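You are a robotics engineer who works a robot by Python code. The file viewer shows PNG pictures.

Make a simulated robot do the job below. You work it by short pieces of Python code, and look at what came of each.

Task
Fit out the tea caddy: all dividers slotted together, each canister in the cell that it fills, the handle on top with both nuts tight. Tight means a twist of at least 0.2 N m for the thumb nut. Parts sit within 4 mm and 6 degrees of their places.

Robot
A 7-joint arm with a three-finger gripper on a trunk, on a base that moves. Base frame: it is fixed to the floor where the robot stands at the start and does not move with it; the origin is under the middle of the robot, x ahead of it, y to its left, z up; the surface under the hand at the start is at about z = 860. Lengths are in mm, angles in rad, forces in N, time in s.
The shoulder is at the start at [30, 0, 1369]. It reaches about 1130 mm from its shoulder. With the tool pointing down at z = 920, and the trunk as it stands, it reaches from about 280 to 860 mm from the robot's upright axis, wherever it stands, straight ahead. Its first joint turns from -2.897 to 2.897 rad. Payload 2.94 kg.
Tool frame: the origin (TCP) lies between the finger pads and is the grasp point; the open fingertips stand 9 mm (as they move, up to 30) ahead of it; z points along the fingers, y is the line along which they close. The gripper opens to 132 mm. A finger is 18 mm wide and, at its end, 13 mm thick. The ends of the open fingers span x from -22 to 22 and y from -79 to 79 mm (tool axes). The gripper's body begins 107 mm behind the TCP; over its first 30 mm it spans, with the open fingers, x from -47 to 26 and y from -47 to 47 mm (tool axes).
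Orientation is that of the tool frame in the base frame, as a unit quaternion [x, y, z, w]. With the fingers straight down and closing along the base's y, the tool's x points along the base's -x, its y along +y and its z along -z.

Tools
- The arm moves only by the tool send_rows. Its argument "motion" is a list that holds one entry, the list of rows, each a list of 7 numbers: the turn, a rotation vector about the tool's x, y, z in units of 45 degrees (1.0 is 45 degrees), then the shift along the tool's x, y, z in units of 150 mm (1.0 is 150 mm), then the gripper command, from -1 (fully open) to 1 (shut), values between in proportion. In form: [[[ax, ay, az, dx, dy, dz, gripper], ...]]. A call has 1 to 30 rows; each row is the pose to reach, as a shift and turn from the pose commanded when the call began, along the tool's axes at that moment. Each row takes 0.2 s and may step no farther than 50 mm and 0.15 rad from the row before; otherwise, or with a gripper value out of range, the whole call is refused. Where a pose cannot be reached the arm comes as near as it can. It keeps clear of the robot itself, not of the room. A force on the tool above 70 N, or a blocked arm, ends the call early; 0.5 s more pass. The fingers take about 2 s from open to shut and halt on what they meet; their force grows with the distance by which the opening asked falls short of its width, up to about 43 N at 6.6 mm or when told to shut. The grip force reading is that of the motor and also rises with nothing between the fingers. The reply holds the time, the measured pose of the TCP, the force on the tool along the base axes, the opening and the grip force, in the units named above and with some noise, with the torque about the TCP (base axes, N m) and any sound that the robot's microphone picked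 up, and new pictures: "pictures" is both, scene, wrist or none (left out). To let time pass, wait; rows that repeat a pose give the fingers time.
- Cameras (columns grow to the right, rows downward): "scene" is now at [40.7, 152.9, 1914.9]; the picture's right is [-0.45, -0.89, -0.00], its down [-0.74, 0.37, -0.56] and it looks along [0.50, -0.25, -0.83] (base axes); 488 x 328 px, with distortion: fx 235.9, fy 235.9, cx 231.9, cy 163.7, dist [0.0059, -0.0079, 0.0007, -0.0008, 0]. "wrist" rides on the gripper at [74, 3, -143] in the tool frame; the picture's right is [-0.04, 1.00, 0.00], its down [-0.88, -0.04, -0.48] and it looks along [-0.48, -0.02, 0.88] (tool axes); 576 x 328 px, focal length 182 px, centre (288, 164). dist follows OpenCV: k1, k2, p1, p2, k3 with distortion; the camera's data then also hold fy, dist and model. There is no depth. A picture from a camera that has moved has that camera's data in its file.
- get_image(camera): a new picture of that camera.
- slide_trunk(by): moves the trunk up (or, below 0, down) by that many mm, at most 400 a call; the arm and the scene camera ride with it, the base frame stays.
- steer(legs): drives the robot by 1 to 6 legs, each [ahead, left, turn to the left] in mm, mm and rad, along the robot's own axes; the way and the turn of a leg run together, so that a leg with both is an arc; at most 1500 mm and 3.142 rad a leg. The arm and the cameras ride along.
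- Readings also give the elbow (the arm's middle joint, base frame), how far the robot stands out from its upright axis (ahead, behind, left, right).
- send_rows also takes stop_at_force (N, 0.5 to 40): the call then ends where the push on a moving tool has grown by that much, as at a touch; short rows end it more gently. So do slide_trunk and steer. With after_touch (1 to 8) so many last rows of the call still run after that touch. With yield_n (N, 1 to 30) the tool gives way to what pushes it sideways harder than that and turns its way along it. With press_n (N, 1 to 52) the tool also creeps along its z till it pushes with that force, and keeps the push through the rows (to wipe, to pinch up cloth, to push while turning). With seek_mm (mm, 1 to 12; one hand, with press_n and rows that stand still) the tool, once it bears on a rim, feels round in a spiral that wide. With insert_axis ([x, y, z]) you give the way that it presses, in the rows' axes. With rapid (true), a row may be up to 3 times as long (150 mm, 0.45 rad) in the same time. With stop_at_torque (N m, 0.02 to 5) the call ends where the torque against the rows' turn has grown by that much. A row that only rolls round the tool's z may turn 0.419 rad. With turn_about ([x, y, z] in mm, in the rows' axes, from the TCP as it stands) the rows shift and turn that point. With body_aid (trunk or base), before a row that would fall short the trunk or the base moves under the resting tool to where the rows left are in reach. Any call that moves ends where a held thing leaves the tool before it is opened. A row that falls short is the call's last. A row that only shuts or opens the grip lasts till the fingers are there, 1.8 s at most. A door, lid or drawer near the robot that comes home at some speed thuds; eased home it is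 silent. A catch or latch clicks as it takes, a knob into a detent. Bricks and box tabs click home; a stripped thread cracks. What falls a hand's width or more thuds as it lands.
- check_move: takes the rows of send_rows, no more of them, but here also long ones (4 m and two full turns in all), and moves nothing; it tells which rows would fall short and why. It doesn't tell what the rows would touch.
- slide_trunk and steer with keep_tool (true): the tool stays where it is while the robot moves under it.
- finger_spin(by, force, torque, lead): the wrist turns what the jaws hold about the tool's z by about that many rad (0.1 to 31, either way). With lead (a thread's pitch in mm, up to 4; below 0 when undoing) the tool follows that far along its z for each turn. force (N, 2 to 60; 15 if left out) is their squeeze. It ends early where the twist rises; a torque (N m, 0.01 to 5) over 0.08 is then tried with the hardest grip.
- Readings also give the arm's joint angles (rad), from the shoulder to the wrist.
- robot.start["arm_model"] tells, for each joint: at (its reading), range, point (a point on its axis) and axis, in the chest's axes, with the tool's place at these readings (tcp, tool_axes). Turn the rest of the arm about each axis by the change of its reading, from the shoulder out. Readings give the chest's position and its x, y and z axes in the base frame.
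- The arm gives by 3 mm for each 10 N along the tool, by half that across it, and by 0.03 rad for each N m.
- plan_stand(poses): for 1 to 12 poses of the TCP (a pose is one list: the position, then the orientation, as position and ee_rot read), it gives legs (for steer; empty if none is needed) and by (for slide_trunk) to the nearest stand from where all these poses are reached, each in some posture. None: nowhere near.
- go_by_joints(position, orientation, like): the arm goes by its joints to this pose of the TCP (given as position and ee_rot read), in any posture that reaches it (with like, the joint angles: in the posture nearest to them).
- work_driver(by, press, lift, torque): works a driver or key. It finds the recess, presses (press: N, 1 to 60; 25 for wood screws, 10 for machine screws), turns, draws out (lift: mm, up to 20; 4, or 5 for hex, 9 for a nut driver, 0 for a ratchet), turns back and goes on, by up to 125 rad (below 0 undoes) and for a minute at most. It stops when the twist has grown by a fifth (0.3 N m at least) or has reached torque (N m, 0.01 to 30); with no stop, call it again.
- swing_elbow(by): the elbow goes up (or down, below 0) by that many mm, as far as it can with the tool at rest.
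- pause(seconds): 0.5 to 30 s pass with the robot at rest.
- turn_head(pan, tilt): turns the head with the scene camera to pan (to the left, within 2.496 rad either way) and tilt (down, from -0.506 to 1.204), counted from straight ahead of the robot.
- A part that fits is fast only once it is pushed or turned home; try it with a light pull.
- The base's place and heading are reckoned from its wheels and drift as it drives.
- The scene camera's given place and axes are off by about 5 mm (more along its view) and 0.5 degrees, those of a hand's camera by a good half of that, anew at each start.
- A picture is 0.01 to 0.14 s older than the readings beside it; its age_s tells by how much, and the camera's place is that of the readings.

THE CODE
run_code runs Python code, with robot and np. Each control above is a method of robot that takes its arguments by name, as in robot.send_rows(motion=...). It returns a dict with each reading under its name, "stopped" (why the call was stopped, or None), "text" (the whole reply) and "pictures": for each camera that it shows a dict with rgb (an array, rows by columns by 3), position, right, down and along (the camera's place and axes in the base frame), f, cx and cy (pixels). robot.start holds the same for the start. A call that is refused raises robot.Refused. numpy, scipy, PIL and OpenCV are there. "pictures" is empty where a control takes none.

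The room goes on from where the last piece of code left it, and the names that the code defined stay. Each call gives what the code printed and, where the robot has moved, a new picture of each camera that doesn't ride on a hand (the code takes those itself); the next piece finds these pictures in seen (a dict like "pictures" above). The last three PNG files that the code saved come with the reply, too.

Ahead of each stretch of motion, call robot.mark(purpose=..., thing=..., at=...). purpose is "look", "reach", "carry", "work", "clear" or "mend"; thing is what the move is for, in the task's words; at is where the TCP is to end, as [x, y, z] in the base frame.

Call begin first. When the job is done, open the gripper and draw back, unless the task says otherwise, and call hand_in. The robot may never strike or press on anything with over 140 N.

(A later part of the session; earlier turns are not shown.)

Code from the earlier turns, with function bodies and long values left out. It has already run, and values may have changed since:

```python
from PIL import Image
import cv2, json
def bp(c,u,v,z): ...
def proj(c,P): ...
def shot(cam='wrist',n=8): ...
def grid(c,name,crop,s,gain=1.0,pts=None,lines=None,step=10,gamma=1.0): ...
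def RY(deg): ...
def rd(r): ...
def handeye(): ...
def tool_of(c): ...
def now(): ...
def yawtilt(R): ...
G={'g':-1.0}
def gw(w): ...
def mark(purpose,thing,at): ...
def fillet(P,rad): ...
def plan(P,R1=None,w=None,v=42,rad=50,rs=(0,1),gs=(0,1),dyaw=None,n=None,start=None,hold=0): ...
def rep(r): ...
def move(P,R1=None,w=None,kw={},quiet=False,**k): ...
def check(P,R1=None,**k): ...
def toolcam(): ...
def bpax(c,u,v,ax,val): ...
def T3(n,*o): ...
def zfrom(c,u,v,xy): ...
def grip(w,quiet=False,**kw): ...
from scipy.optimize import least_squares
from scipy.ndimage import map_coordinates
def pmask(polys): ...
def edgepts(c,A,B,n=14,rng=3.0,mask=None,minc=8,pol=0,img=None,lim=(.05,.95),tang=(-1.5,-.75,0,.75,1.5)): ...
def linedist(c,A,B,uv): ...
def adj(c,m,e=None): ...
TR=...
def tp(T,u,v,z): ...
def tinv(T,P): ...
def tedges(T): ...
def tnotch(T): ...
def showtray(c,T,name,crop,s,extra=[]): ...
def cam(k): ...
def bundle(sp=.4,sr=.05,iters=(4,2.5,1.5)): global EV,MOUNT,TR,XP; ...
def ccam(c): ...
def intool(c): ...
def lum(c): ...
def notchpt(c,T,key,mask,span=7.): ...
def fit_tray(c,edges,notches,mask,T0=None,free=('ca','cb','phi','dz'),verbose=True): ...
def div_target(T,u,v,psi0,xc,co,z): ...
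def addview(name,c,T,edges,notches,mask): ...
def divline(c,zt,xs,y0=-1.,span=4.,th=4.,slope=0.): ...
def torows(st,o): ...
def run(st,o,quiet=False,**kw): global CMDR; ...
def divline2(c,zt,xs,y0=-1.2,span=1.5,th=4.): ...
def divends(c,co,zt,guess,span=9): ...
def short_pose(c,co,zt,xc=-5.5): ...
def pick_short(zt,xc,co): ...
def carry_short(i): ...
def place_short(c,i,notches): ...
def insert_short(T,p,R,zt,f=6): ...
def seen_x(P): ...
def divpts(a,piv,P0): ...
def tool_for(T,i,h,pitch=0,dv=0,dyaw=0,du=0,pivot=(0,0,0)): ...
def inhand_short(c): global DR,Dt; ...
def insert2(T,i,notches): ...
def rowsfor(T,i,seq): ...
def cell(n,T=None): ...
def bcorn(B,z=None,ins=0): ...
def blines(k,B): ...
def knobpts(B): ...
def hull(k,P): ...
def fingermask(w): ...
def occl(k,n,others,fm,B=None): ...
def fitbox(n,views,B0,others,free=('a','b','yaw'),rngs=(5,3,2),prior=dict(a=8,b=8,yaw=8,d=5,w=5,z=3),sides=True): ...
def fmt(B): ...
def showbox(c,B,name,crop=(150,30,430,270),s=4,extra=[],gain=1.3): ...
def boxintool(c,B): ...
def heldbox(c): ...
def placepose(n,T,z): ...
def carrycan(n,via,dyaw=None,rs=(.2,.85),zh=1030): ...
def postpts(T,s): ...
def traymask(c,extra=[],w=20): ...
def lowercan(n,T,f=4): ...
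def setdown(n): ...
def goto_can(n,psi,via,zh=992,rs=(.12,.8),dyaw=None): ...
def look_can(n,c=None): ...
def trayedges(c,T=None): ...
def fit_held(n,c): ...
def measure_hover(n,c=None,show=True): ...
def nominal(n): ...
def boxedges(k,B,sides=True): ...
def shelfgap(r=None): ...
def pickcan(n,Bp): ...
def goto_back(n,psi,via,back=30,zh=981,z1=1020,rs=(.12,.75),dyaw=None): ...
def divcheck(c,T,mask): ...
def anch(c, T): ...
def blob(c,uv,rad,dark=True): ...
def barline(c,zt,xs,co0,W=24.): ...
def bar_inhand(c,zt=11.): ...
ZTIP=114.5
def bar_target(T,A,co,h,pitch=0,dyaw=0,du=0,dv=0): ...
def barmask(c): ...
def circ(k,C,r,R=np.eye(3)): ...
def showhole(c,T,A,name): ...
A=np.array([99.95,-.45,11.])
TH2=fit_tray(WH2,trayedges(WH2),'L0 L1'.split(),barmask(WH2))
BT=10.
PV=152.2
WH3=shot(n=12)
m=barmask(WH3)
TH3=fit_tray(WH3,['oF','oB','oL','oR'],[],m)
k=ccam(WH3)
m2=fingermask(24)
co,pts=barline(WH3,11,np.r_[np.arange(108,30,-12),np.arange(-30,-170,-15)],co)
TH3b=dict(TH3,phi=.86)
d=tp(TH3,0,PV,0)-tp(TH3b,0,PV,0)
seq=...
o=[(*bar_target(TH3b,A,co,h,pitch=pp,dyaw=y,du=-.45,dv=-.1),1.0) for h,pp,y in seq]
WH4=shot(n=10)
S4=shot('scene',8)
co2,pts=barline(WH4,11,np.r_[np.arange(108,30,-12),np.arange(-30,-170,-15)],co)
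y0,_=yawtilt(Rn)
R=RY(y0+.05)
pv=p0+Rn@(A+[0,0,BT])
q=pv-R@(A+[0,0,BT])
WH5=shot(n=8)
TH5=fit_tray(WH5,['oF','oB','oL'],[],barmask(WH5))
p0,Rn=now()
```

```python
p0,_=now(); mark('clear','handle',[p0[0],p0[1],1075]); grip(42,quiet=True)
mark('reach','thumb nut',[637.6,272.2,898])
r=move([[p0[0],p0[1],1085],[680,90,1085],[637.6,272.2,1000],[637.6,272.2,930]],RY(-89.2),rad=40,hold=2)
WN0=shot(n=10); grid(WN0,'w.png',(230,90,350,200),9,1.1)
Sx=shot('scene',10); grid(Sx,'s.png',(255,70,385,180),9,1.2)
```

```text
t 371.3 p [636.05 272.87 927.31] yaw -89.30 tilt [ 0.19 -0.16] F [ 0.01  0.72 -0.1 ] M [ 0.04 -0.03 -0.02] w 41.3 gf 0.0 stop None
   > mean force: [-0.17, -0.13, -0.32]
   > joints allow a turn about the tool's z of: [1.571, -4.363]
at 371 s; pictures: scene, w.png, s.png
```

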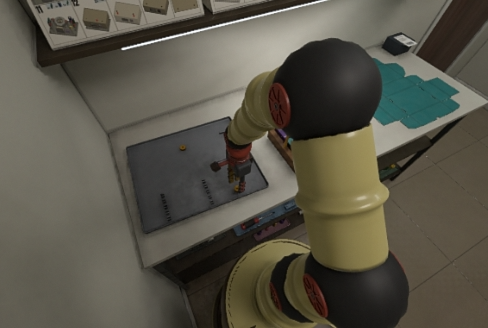

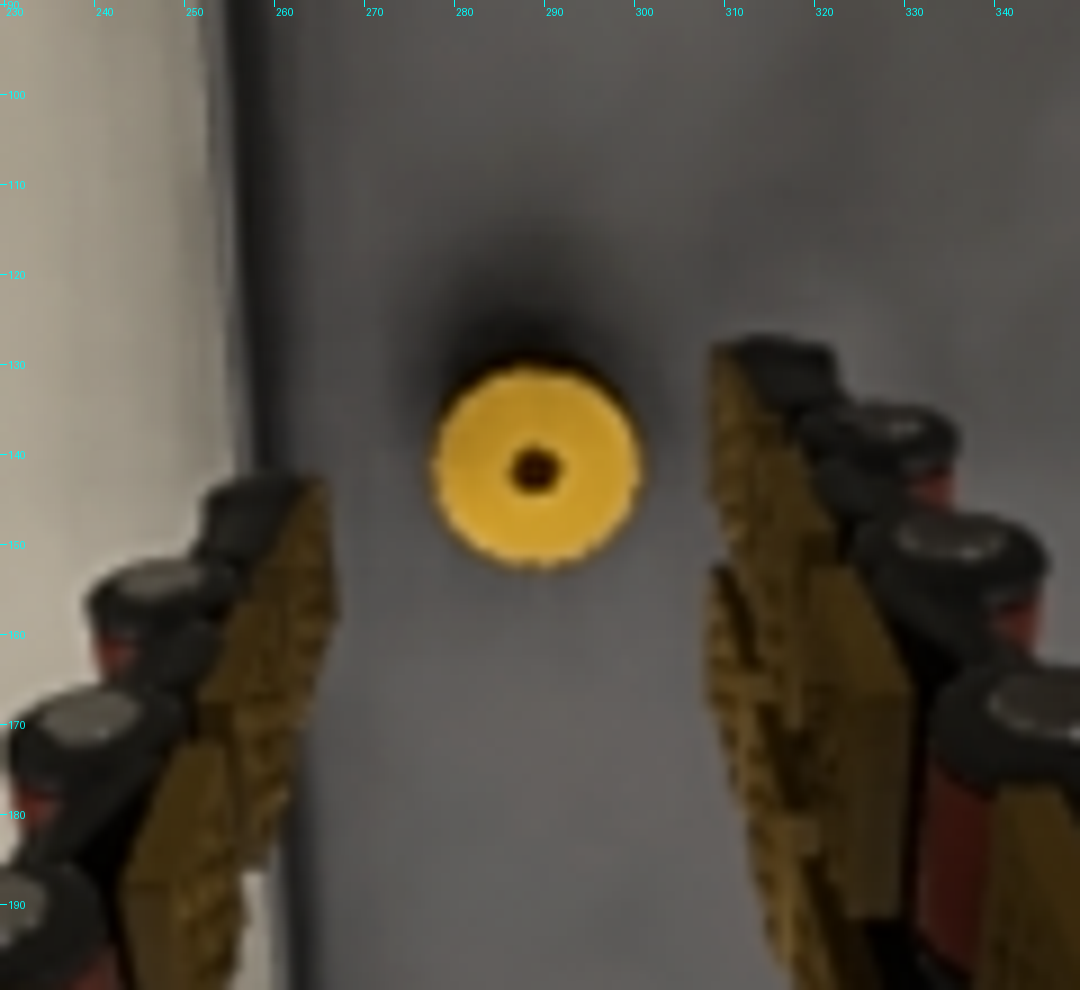

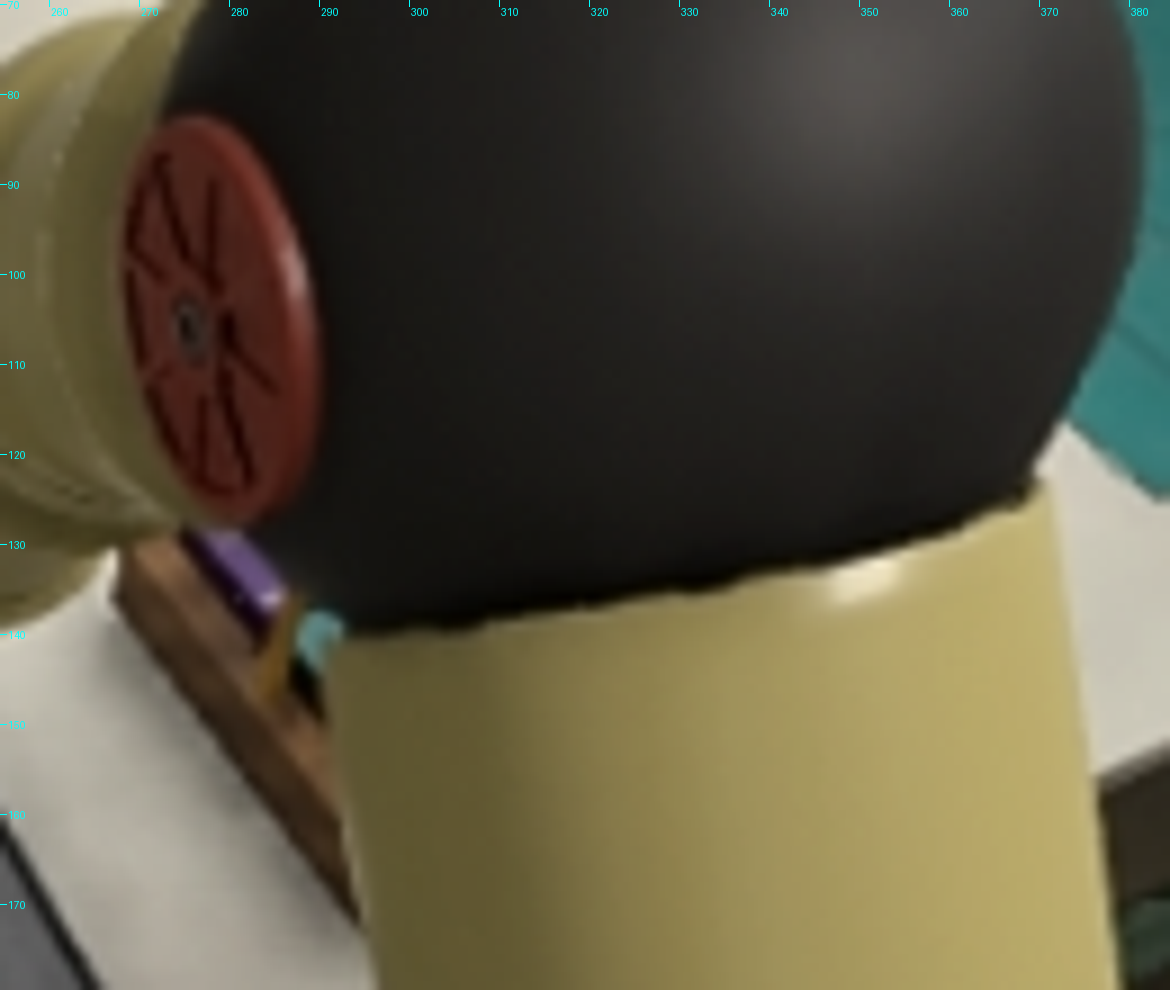

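```python
def fitcircle(c,k,C,r,ang=None,rng=2.,pol=-1,img=None):
    """circle in the plane z=C[2] of k's frame, bright inside"""
    I=lum(c) if img is None else img; C=np.array(C,float); ang=np.radians(np.arange(0,360,10) if ang is None else ang)
    for it in range(3):
        Q=[]
        for a in ang:
            s=np.arange(r-rng,r+rng+.01,.05); P=C+np.c_[s*np.cos(a),s*np.sin(a),0*s]; uv=proj(k,P); g=pol*np.gradient(map_coordinates(I,[uv[:,1],uv[:,0]],order=3)); j=np.argmax(g)
            if 0<j<len(s)-1 and g[j]>.4: Q.append(P[j,:2])
        Q=np.array(Q); s_=least_squares(lambda x:(np.linalg.norm(Q-x[:2],axis=1)-x[2])/.15,[C[0],C[1],r],loss='cauchy'); C[:2]=s_.x[:2]; r=s_.x[2]; rng=max(rng*.7,1.)
    return C,r,len(Q)
k=ccam(WN0); C0=bp(k,289,141.6,880.2); C,rn,nq=fitcircle(WN0,k,C0,13); print(C0,C,rn,nq)
p0,Rn=now(); R=RY(yawtilt(Rn)[0]); q=C-R@[0,0,0]
r=move([[q[0],q[1],908],[q[0],q[1],888]],R,v=6,rad=4,rs=(0,.3),kw=dict(stop_at_force=2.5))
WN1=shot(n=10); kt=intool(WN1)
for zt in (12,15,18): print(zt,fitcircle(WN1,kt,bpax(kt,*blob(WN1,proj(kt,[[0,0,15]])[0],5)[0],2,zt),13))
grid(WN1,'w.png',(245,110,335,190),12,1.8,gamma=.8)
```

```text
[637.52 272.83 880.2 ] [637.56 272.68 880.2 ] 12.749840258288996 36
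t 373.8 p [638.33 271.78 893.01] yaw -89.29 tilt [-0.34 -0.18] F [ 0.82 -0.89  2.5 ] M [0.   0.04 0.02] w 41.3 gf 0.0 stop stopped in row 9: the force on the tool changed by as much as was asked; the commanded pose now lies on the row's line, as far along as the tool got
   > joints allow a turn about the tool's z of: [1.571, -4.363]
   > stopped in row 9: the force on the tool changed by as much as was asked; the commanded pose now lies on the row's line, as far along as the tool got
12 (array([ 1.04, -0.45, 12.  ]), np.float64(12.641259484611142), 36)
15 (array([-0.37, -0.52, 15.  ]), np.float64(12.894461117139642), 36)
18 (array([-1.79, -0.61, 18.  ]), np.float64(13.138682749932073), 36)
at 374 s; pictures: scene, w.png
```

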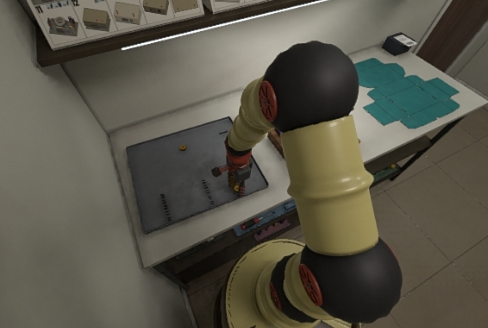

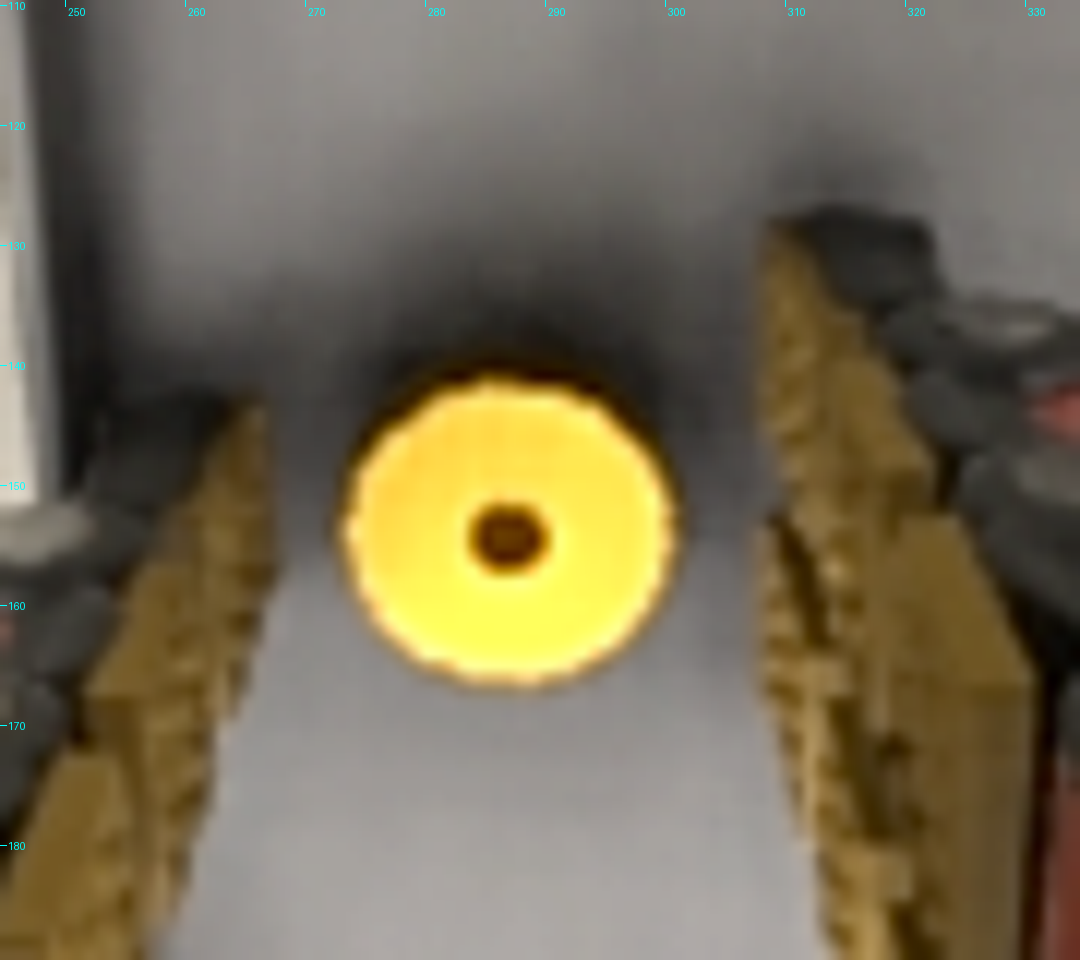

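```python
p0,Rn=now()
r=move([p0+[0,0,3.4]+Rn@[0,-.3,0]],n=1,quiet=True); r=grip(0)
WN2=shot(n=10); kt=intool(WN2)
for zt in (15,17,19): print(zt,fitcircle(WN2,kt,bpax(kt,*blob(WN2,proj(kt,[[0,0,17]])[0],5)[0],2,zt),12.75,ang=np.r_[-50:51:10,130:231:10]))
grid(WN2,'w2.png',(245,110,335,190),10,1.5,gamma=.8)
p0,_=now(); tip=tp(TR,.3,152.4,TR['zr']+ZTIP); mark('carry','thumb nut',tip+[0,0,26])
q=tip+[0,-22,27+12]
r=move([[p0[0],p0[1],960],[690,120,1080],[q[0],q[1]+30,1080],q],RY(-89.2),rad=50,hold=2)
WN3=shot(n=12); grid(WN3,'w.png',(180,20,400,240),6,1.2)
```

```text
t 375.5 p [638.23 271.63 896.6 ] yaw -89.32 tilt [-0.27 -0.17] F [1.11 0.13 0.8 ] M [-0.   -0.01  0.01] w 24.5 gf 42.2 stop None
   > mean force: [0.0, -0.26, 0.39]
   > joints allow a turn about the tool's z of: [1.571, -4.363]
15 (array([ 1.54,  0.65, 15.  ]), np.float64(12.56973397935501), 22)
17 (array([ 0.61,  0.6 , 17.  ]), np.float64(12.743602126641441), 22)
19 (array([-0.3 ,  0.55, 19.  ]), np.float64(12.893241087454408), 22)
t 379.4 p [ 711.57   -4.94 1068.64] yaw -89.26 tilt [0.19 0.2 ] F [0.14 0.33 0.2 ] M [ 0.01 -0.   -0.01] w 23.8 gf 42.7 stop None
   > mean force: [-0.16, 0.12, -0.42]
   > joints allow a turn about the tool's z of: [1.92, -3.84]
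at 379 s; pictures: scene, w2.png, w.png
```

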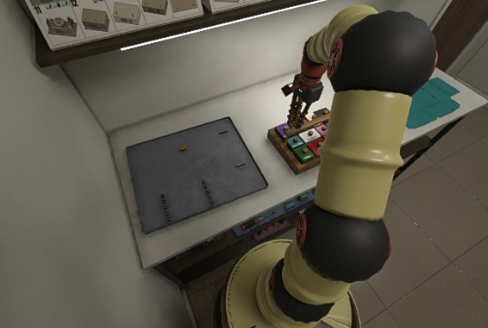

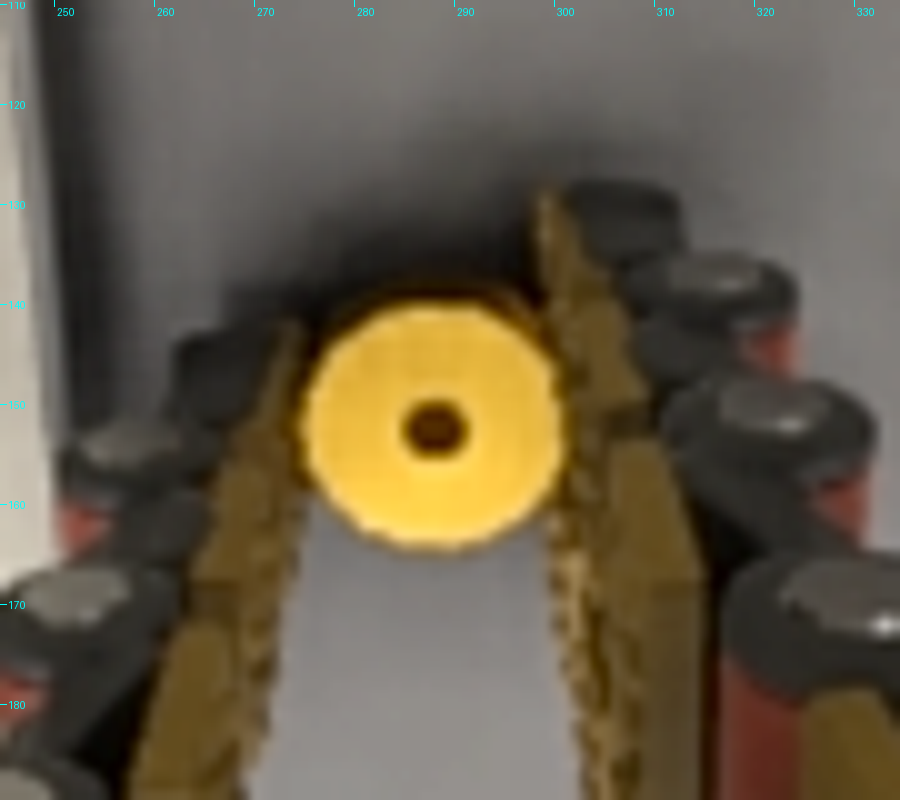

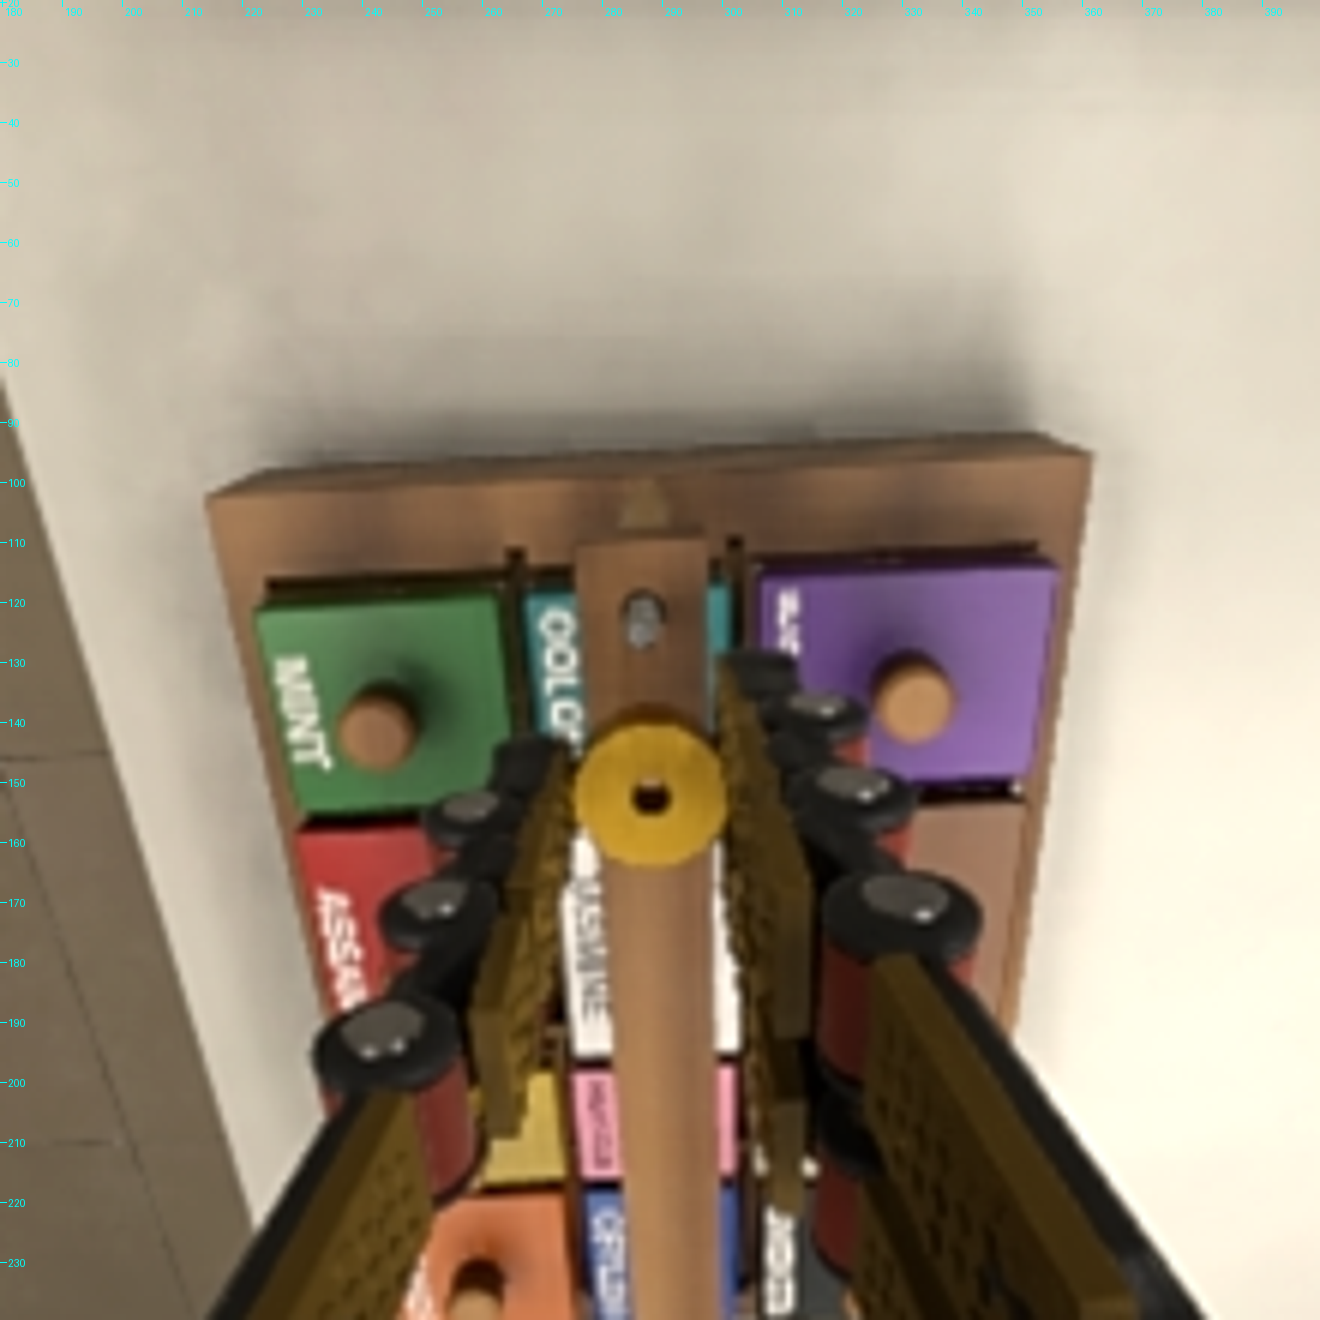

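```python
def yellow(c):
    a=c['rgb'].astype(float); return a[...,0]*.5+a[...,1]*.7-a[...,2]*1.0
kt=intool(WN3); k=ccam(WN3)
for zt in (15,17,19): print(zt,fitcircle(WN3,kt,[.6-(zt-17)*.46,.6,zt],12.75,ang=np.r_[-50:51:10,130:231:10],img=yellow(WN3),rng=1.5), fitcircle(WN2,intool(WN2),[.6-(zt-17)*.46,.6,zt],12.75,ang=np.r_[-50:51:10,130:231:10],img=yellow(WN2),rng=1.5))
def handlemask(c,w=26):
    k=ccam(c); m=traymask(c,w=w); P=np.array([tp(TR,u,v,TR['zr']+z) for u in (-14,14) for v in (-168,168) for z in (86,99)]); h=hull(k,P)
    if h is not None: cv2.fillConvexPoly(m,h,1)
    return m
def handlemask2(c,w=26):
    k=ccam(c); m=fingermask(w); P=np.array([tp(TR,u,v,TR['zr']+z) for u in (-14,14) for v in (-168,168) for z in (0,99)]); h=hull(k,P)
    if h is not None: cv2.fillConvexPoly(m,h,1)
    return m
TN=fit_tray(WN3,['oF','oB','oL','tL'],['L0','L1'],handlemask2(WN3))
tip=tp(TN,.2,152.5,TN['zr']+ZTIP); p0,Rn=now(); print('tip in tool',Rn.T@(tip-p0))
L=[circ(k,tip,2.2),circ(k,tp(TN,.2,152.5,TN['zr']+97),3),circ(kt,[.6,.6,17],12.75),circ(kt,[.6,.6,27],12.75),circ(kt,[.6,.6,17],3),proj(k,[tp(TN,u,v,TN['zr']+97) for u,v in ((-12,100),(-12,165),(12,165),(12,100))])]
a=grid(WN3,None,(268,102,308,168),16,1.4,gamma=.8); b=grid(WN3,None,(268,102,308,168),16,1.4,gamma=.8,lines=L); im=Image.new('RGB',(a.width*2,a.height)); im.paste(a,(0,0)); im.paste(b,(a.width,0)); im.save('w.png')
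```

```text
15 (array([ 1.57,  0.7 , 15.  ]), np.float64(12.45919680787836), 22) (array([ 1.82,  0.67, 15.  ]), np.float64(12.777313490697466), 22)
17 (array([ 0.64,  0.68, 17.  ]), np.float64(12.622898338514917), 22) (array([ 0.89,  0.62, 17.  ]), np.float64(12.941208776121305), 22)
19 (array([-0.27,  0.63, 19.  ]), np.float64(12.788096853050547), 22) (array([-0.03,  0.59, 19.  ]), np.float64(13.09393449196607), 22)
tray {'ca': 712.83, 'cb': -136.2, 'phi': 0.86, 'zr': 915.04} {'oF': (10, -0.0), 'oB': (9, -0.0), 'oL': (20, 0.2), 'tL': (20, -0.5), 'L0': (1, 0.1), 'p': (4, 0.1)}
tip in tool [21.09 -0.42 39.18]
at 379 s; pictures: w.png
```

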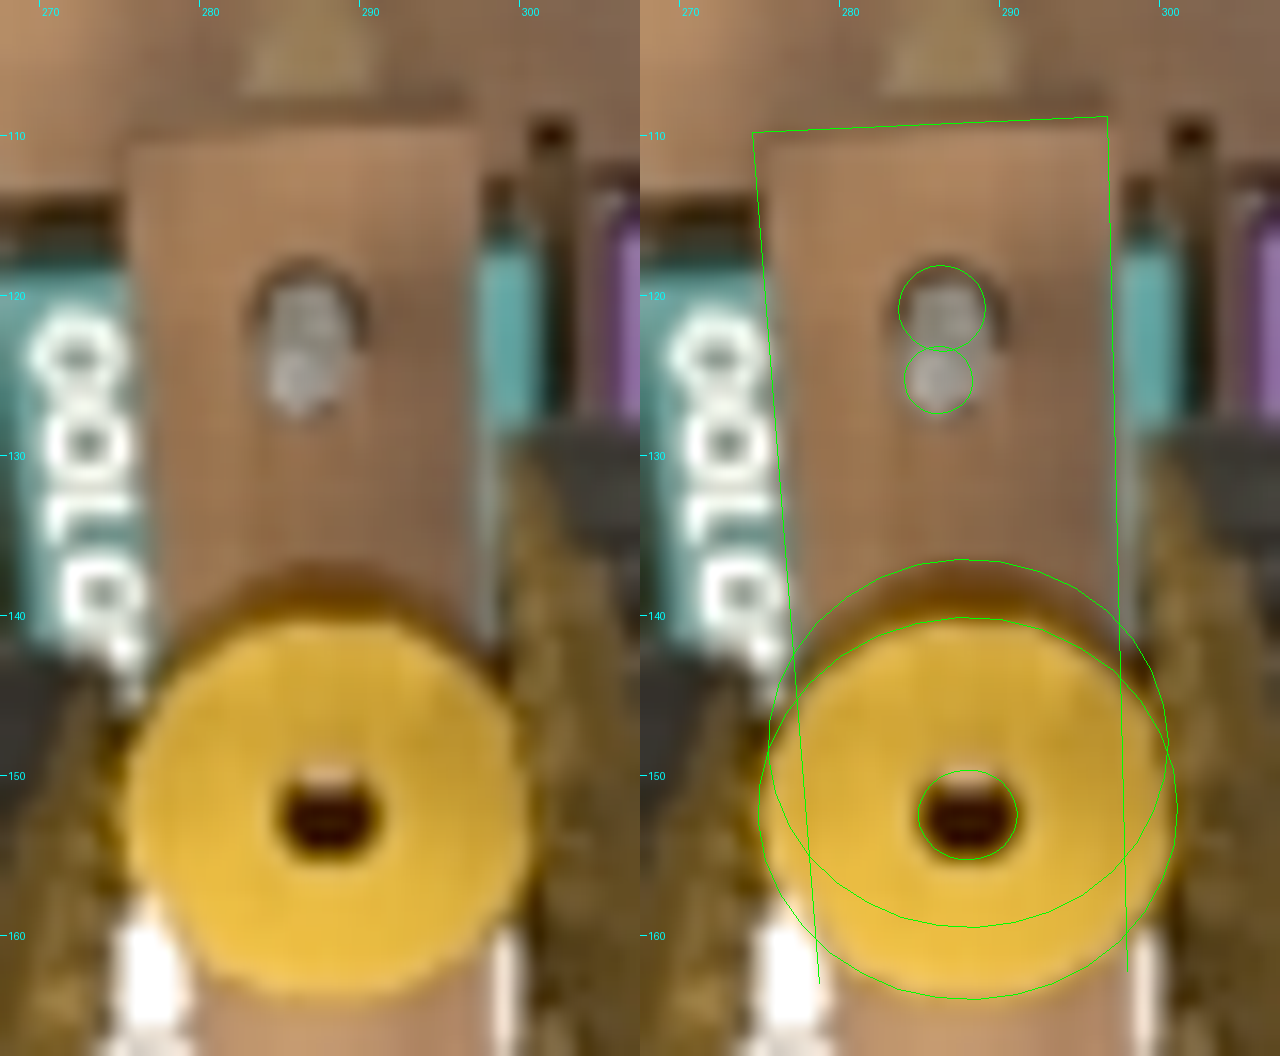

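```python
NUT=np.array([.5,.65,26.5])
p0,Rn=now(); tipw=tip+Rn@[0,.2,0]; R=RY(yawtilt(Rn)[0]); q=tipw-R@NUT
r=move([q+[0,0,5],q-[0,0,6]],R,v=5,rad=3,rs=(0,.4),kw=dict(stop_at_force=3))
def nutstate(name='w.png'):
    c=shot(n=10); T=fit_tray(c,['oF','oB','oL','oR'],[],handlemask2(c),verbose=False); p0,Rn=now(); kt=intool(c)
    C,rr,_=fitcircle(c,kt,[.6,.6,17.3],12.7,ang=np.r_[-50:51:10,130:231:10],img=yellow(c),rng=2)
    print('nut in tool',C,'r %.2f'%rr,'nut bottom in tray',tinv(T,p0+Rn@[C[0],C[1],26.5])-[0,0,T['zr']],{k_:round(float(T[k_]),1) for k_ in ('ca','cb','phi','zr')})
    grid(c,name,(250,110,326,180),12,1.3,gamma=.8); return c,T
WN4,TN4=nutstate()
```

```text
t 382.0 p [ 710.87   15.23 1049.12] yaw -89.24 tilt [-0.26  0.05] F [-1.31  2.37 -0.1 ] M [ 0.02 -0.01 -0.04] w 23.8 gf 42.8 stop stopped in row 9: the force on the tool changed by as much as was asked; the commanded pose now lies on the row's line, as far along as the tool got
   > joints allow a turn about the tool's z of: [1.92, -3.84]
   > stopped in row 9: the force on the tool changed by as much as was asked; the commanded pose now lies on the row's line, as far along as the tool got
nut in tool [ 0.44  0.61 17.3 ] r 12.63 nut bottom in tray [  0.25 152.33 105.36] {'ca': 713.8, 'cb': -136.6, 'phi': 0.9, 'zr': 917.3}
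at 382 s; pictures: scene, w.png
```

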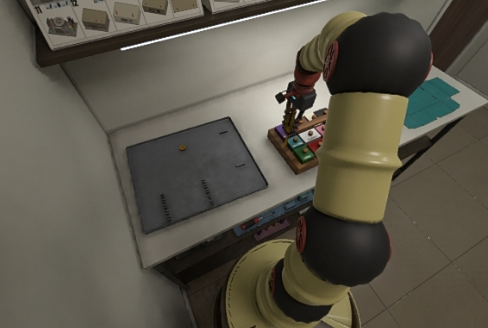

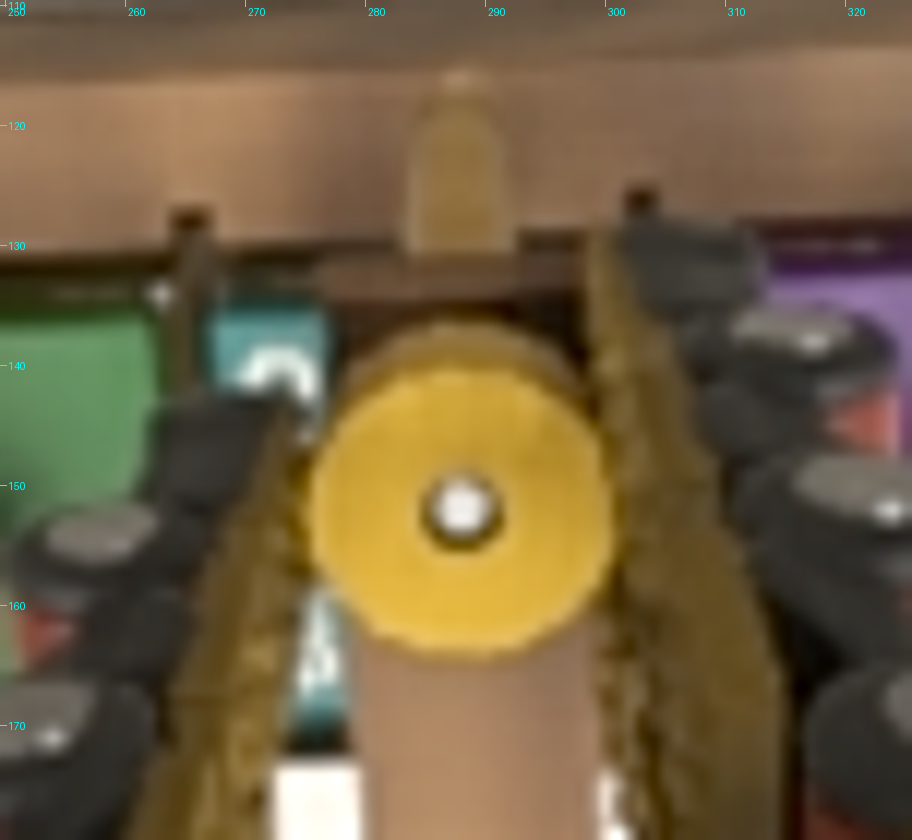

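```python
mark('work','thumb nut',now()[0]-[0,0,9])
p0,Rn=now()
r=move([p0+[-.2,.35,-1],p0+[-.2,.35,-11]],v=2.5,rad=1,kw=dict(stop_at_force=4))
WN5,TN5=nutstate()
```

```text
t 383.2 p [ 710.83   15.2  1049.11] yaw -89.24 tilt [-0.28  0.06] F [-1.45  3.12 -0.2 ] M [ 0.02 -0.03 -0.02] w 23.8 gf 43.2 stop stopped in row 3: the force on the tool changed by as much as was asked; the commanded pose now lies on the row's line, as far along as the tool got
   > joints allow a turn about the tool's z of: [1.92, -3.84]
   > stopped in row 3: the force on the tool changed by as much as was asked; the commanded pose now lies on the row's line, as far along as the tool got
nut in tool [ 0.48  0.62 17.3 ] r 12.65 nut bottom in tray [  0.27 152.38 105.36] {'ca': 713.8, 'cb': -136.6, 'phi': 0.9, 'zr': 917.3}
at 383 s; pictures: scene, w.png
```

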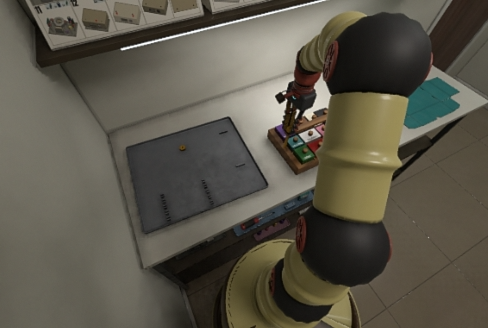

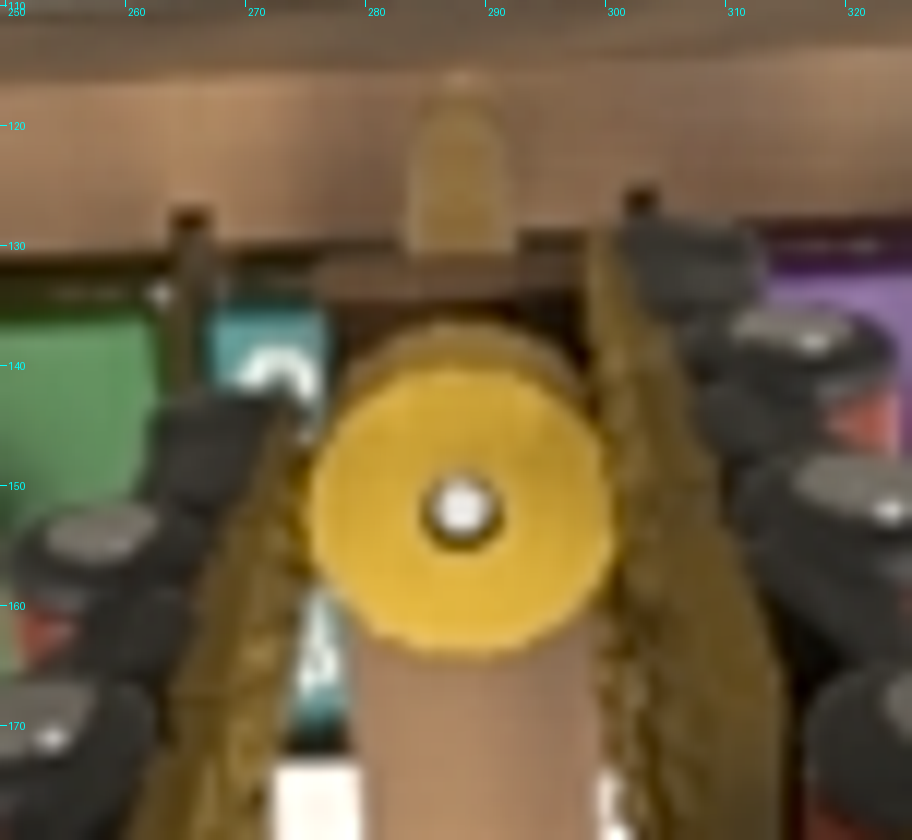

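```python
import inspect
print(now(), G)
```

```text
(array([ 710.83,   15.2 , 1049.11]), array([[-0.01,  1.  ,  0.  ],
       [ 1.  ,  0.01,  0.  ],
       [ 0.  ,  0.  , -1.  ]])) {'g': 1.0}
at 383 s; pictures: none, as the robot has not moved
```

```python
mark('work','thumb nut on the left post',[710.8,15.2,1040.5])
r=robot.finger_spin(by=19,force=15,torque=0.3,lead=1)
rep(r); print(r['text'])
c=shot(n=8); grid(c,'w.png',(200,60,376,230),5,1.2,gamma=.8)
```

```text
t 450.1 p [ 710.18   14.34 1043.22] yaw -98.32 tilt [-0.73 -0.73] F [0.47 0.19 0.4 ] M [-0.07 -0.01  0.  ] w 36.6 gf 0.1 stop None
   > mean force: [0.22, 0.48, 0.02]
   > fingers rolled: 19.007
   > strokes: 8
clock: 450.1
position: [602.5, -376.6, 1045.3]
ee_rot: [0.911, 0.411, -0.003, 0.009]
ft_force: [0.5, -0.1, 0.4]
mean force: [0.22, 0.48, 0.02]
ft_torque: [-0.06, 0.03, 0.0]
gripper_width: 36.6
grasp_force: 0.1
joint angles: [0.597, 0.131, 0.501, 1.587, -0.007, 0.901, 1.138]
elbow: [455.8, -42.2, 1529.6]
trunk travel left (down, up): [-218.0, 322.0]
robot x, y, heading: [354.5, 155.4, -0.563]
stands out: [554.0, 291.0, 271.0, 372.0]
chest position: [357.4, 148.8, 1153.3]
chest axes: [[0.8449, -0.5349, -0.0037], [0.5349, 0.8449, 0.0013], [0.0025, -0.0031, 1.0]]
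head pan, tilt: [-0.464, 0.974]
fingers rolled: 19.007
strokes: 8
at 450 s; pictures: scene, w.png
```

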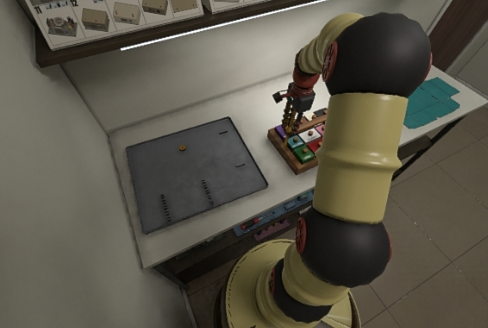

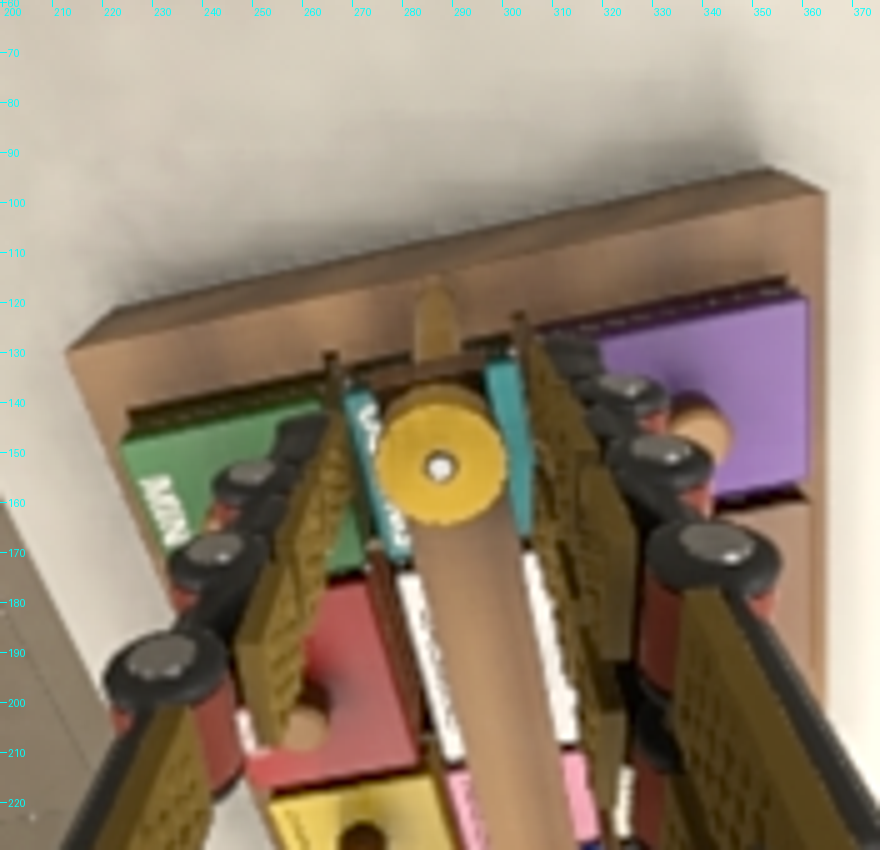

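```python
G['g']=gw(36.6); CMDR=now()[1]
c=shot(n=12); T=fit_tray(c,['oF','oB','oL'],[],handlemask2(c,36)); p0,Rn=now(); kt=intool(c)
for z in (14,17.3,20):
    C,rr,n=fitcircle(c,kt,[.6-(z-17.3)*.46,.6,z],12.9,ang=np.r_[-90:91:10,130:231:10],img=yellow(c),rng=2.5)
    print(z,C,rr,n, tinv(T,p0+Rn@C)-[0,0,T['zr']])
grid(c,'w.png',(260,120,316,180),15,1.2,gamma=.8)
```

```text
tray {'ca': 712.93, 'cb': -137.29, 'phi': 0.84, 'zr': 914.21} {'oF': (12, 0.0), 'oB': (9, -0.0), 'oL': (20, -0.0), 'p': (4, -0.0)}
14 [ 1.75  0.37 14.  ] 12.478682618763425 30 [  0.29 153.13 114.99]
17.3 [ 0.23  0.29 17.3 ] 12.734280629236682 30 [ -0.01 151.59 111.71]
20 [-1.01  0.23 20.  ] 12.951698698269926 30 [ -0.24 150.33 109.02]
at 450 s; pictures: w.png
```

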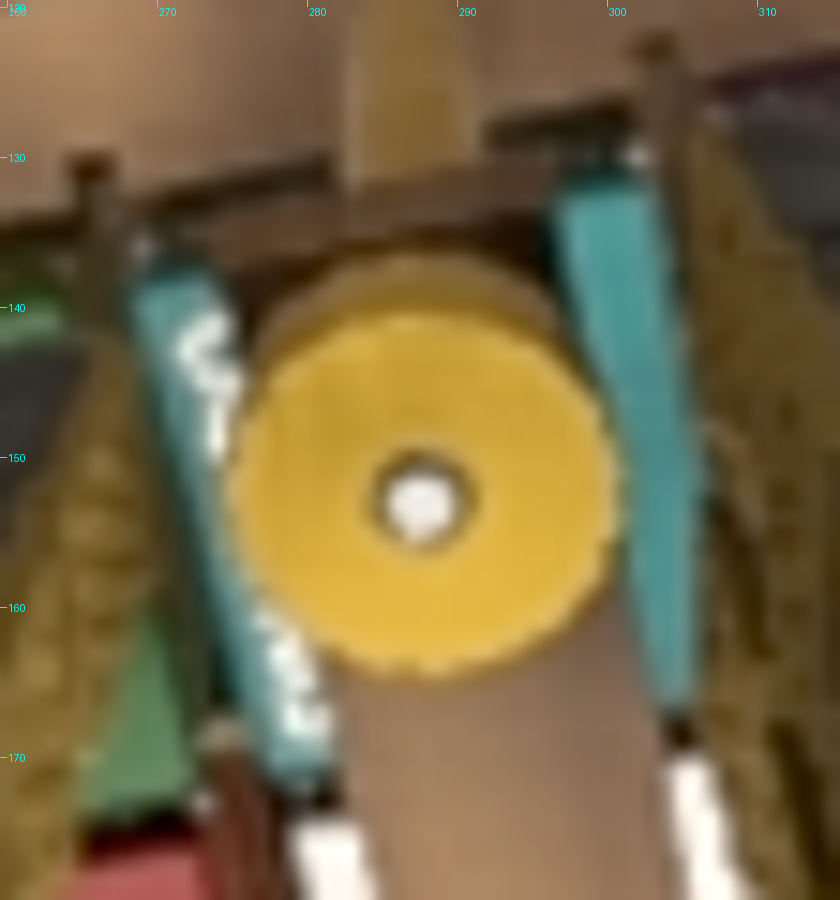

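```python
r=robot.finger_spin(by=31,force=15,torque=0.3,lead=1)
rep(r)
G['g']=gw(r['gripper_width']); CMDR=now()[1]
c=shot(n=12); T=fit_tray(c,['oF','oB','oL'],[],handlemask2(c,36)); p0,Rn=now(); kt=intool(c)
for z in (14,17.3,20):
    C,rr,n=fitcircle(c,kt,[.6-(z-17.3)*.46,.6,z],12.9,ang=np.r_[-90:91:10,130:231:10],img=yellow(c),rng=2.5)
    print(z,C,rr,n, tinv(T,p0+Rn@C)-[0,0,T['zr']])
grid(c,'w.png',(240,100,336,200),9,1.2,gamma=.8)
```

```text
t 494.5 p [ 711.44   14.4  1042.8 ] yaw -115.98 tilt [ 0.31 -0.76] F [-0.73 -0.72 -0.1 ] M [0. 0. 0.] w 36.6 gf 0.1 stop the twist at the wrist rose to the torque asked for
   > mean force: [-0.17, 0.32, -0.27]
   > fingers rolled: 6.388
   > strokes: 5
   > stopped: the twist at the wrist rose to the torque asked for
tray {'ca': 714.12, 'cb': -137.95, 'phi': 0.79, 'zr': 913.77} {'oF': (16, -0.0), 'oB': (24, -0.0), 'oL': (19, -0.0), 'p': (4, -0.0)}
14 [ 1.17  0.11 14.  ] 12.568074546781197 30 [ -0.12 153.24 115.02]
17.3 [-0.37  0.02 17.3 ] 12.82501631753655 30 [ -0.93 151.86 111.74]
20 [-1.62 -0.04 20.  ] 13.042163928400543 30 [ -1.58 150.76 109.06]
at 495 s; pictures: scene, w.png
```

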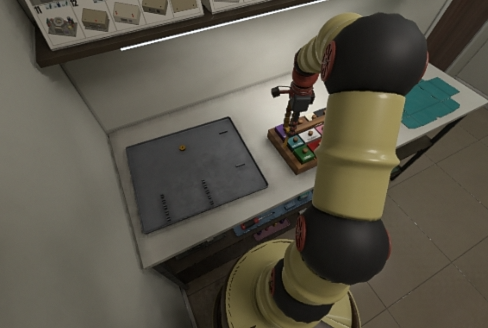

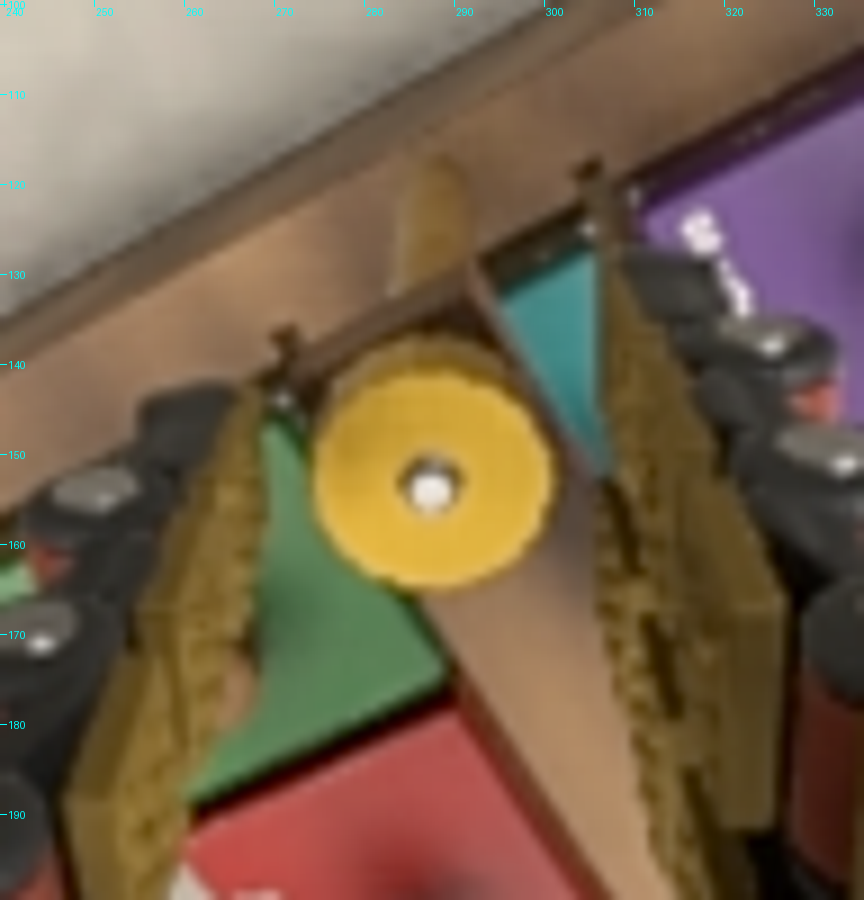

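```python
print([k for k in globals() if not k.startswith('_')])
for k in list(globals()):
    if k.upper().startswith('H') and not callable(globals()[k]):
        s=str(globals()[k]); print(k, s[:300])
c_n1=c; T_n1=T
grid(c,'w.png',(255,110,325,180),14,1.6,gamma=.65)
grid(c,'w2.png',(200,90,400,328),4,1.2,gamma=.8)
s=shot('scene',16); grid(s,'s.png',(265,100,325,160),15,1.6,gamma=.7)
```

```text
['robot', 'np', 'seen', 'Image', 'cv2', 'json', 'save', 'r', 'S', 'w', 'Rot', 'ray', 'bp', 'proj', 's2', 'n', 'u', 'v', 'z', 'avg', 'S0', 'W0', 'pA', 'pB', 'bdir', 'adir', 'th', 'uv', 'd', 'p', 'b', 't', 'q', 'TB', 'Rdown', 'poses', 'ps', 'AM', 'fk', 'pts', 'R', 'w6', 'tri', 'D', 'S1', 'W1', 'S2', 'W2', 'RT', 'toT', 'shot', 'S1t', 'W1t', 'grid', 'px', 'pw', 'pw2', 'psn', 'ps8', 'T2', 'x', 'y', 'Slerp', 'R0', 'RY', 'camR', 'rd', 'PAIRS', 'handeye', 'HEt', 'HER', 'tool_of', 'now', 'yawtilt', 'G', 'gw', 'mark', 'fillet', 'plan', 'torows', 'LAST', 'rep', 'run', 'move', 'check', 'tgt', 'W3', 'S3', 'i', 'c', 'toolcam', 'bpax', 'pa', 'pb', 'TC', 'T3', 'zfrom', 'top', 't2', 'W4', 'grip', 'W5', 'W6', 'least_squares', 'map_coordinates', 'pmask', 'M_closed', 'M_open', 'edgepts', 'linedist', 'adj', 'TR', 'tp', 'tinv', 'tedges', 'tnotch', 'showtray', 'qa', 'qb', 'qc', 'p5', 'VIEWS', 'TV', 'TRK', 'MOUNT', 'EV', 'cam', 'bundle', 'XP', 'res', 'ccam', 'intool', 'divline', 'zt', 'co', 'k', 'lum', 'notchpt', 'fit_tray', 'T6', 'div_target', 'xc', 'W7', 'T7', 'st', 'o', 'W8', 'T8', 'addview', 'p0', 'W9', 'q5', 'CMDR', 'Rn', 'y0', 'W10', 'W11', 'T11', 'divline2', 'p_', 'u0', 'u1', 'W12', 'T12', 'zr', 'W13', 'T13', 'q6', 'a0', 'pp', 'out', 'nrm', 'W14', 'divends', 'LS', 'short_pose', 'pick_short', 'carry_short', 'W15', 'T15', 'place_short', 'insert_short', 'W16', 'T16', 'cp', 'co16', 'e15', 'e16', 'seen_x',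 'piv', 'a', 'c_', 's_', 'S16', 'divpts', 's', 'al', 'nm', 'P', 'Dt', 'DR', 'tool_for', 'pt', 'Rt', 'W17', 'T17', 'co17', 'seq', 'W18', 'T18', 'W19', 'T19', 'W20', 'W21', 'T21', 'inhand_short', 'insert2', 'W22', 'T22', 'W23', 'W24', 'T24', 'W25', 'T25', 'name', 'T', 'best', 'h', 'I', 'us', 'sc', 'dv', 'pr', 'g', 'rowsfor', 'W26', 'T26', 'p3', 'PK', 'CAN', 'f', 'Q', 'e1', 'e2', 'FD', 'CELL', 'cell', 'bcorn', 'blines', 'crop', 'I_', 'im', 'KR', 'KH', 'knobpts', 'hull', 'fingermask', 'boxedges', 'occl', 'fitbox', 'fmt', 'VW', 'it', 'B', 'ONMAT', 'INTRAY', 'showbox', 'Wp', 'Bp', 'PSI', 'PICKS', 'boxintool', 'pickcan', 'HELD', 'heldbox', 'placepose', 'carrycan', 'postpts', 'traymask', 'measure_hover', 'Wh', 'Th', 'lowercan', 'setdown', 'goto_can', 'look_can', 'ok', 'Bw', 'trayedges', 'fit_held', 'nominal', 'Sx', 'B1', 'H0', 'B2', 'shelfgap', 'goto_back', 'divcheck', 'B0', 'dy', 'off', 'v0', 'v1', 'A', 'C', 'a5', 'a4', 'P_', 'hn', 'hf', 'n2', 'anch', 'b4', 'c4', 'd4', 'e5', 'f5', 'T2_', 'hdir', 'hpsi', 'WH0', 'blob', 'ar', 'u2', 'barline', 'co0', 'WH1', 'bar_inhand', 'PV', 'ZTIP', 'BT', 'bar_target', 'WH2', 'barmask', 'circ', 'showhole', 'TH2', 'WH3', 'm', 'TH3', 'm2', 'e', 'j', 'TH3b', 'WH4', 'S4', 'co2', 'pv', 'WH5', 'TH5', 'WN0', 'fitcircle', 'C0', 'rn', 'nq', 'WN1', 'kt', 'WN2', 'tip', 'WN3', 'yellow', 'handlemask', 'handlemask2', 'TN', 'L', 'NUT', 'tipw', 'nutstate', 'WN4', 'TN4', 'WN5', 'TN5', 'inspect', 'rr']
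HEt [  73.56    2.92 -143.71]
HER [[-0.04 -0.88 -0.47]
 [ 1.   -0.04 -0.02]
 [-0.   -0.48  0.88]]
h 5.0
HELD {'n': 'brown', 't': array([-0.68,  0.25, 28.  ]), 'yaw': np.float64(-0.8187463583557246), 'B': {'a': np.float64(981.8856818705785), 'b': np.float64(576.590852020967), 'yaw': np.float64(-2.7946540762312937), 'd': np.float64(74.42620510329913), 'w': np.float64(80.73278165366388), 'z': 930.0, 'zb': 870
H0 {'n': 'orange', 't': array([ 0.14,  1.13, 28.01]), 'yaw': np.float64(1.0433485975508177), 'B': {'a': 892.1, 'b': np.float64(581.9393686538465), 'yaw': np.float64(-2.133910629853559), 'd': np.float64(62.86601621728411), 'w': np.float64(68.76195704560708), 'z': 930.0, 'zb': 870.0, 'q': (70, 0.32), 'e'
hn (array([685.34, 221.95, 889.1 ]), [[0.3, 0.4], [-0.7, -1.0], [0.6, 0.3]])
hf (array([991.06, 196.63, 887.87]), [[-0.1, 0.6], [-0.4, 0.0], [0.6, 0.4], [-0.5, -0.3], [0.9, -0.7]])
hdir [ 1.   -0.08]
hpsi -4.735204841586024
at 495 s; pictures: w.png, w2.png, s.png
```

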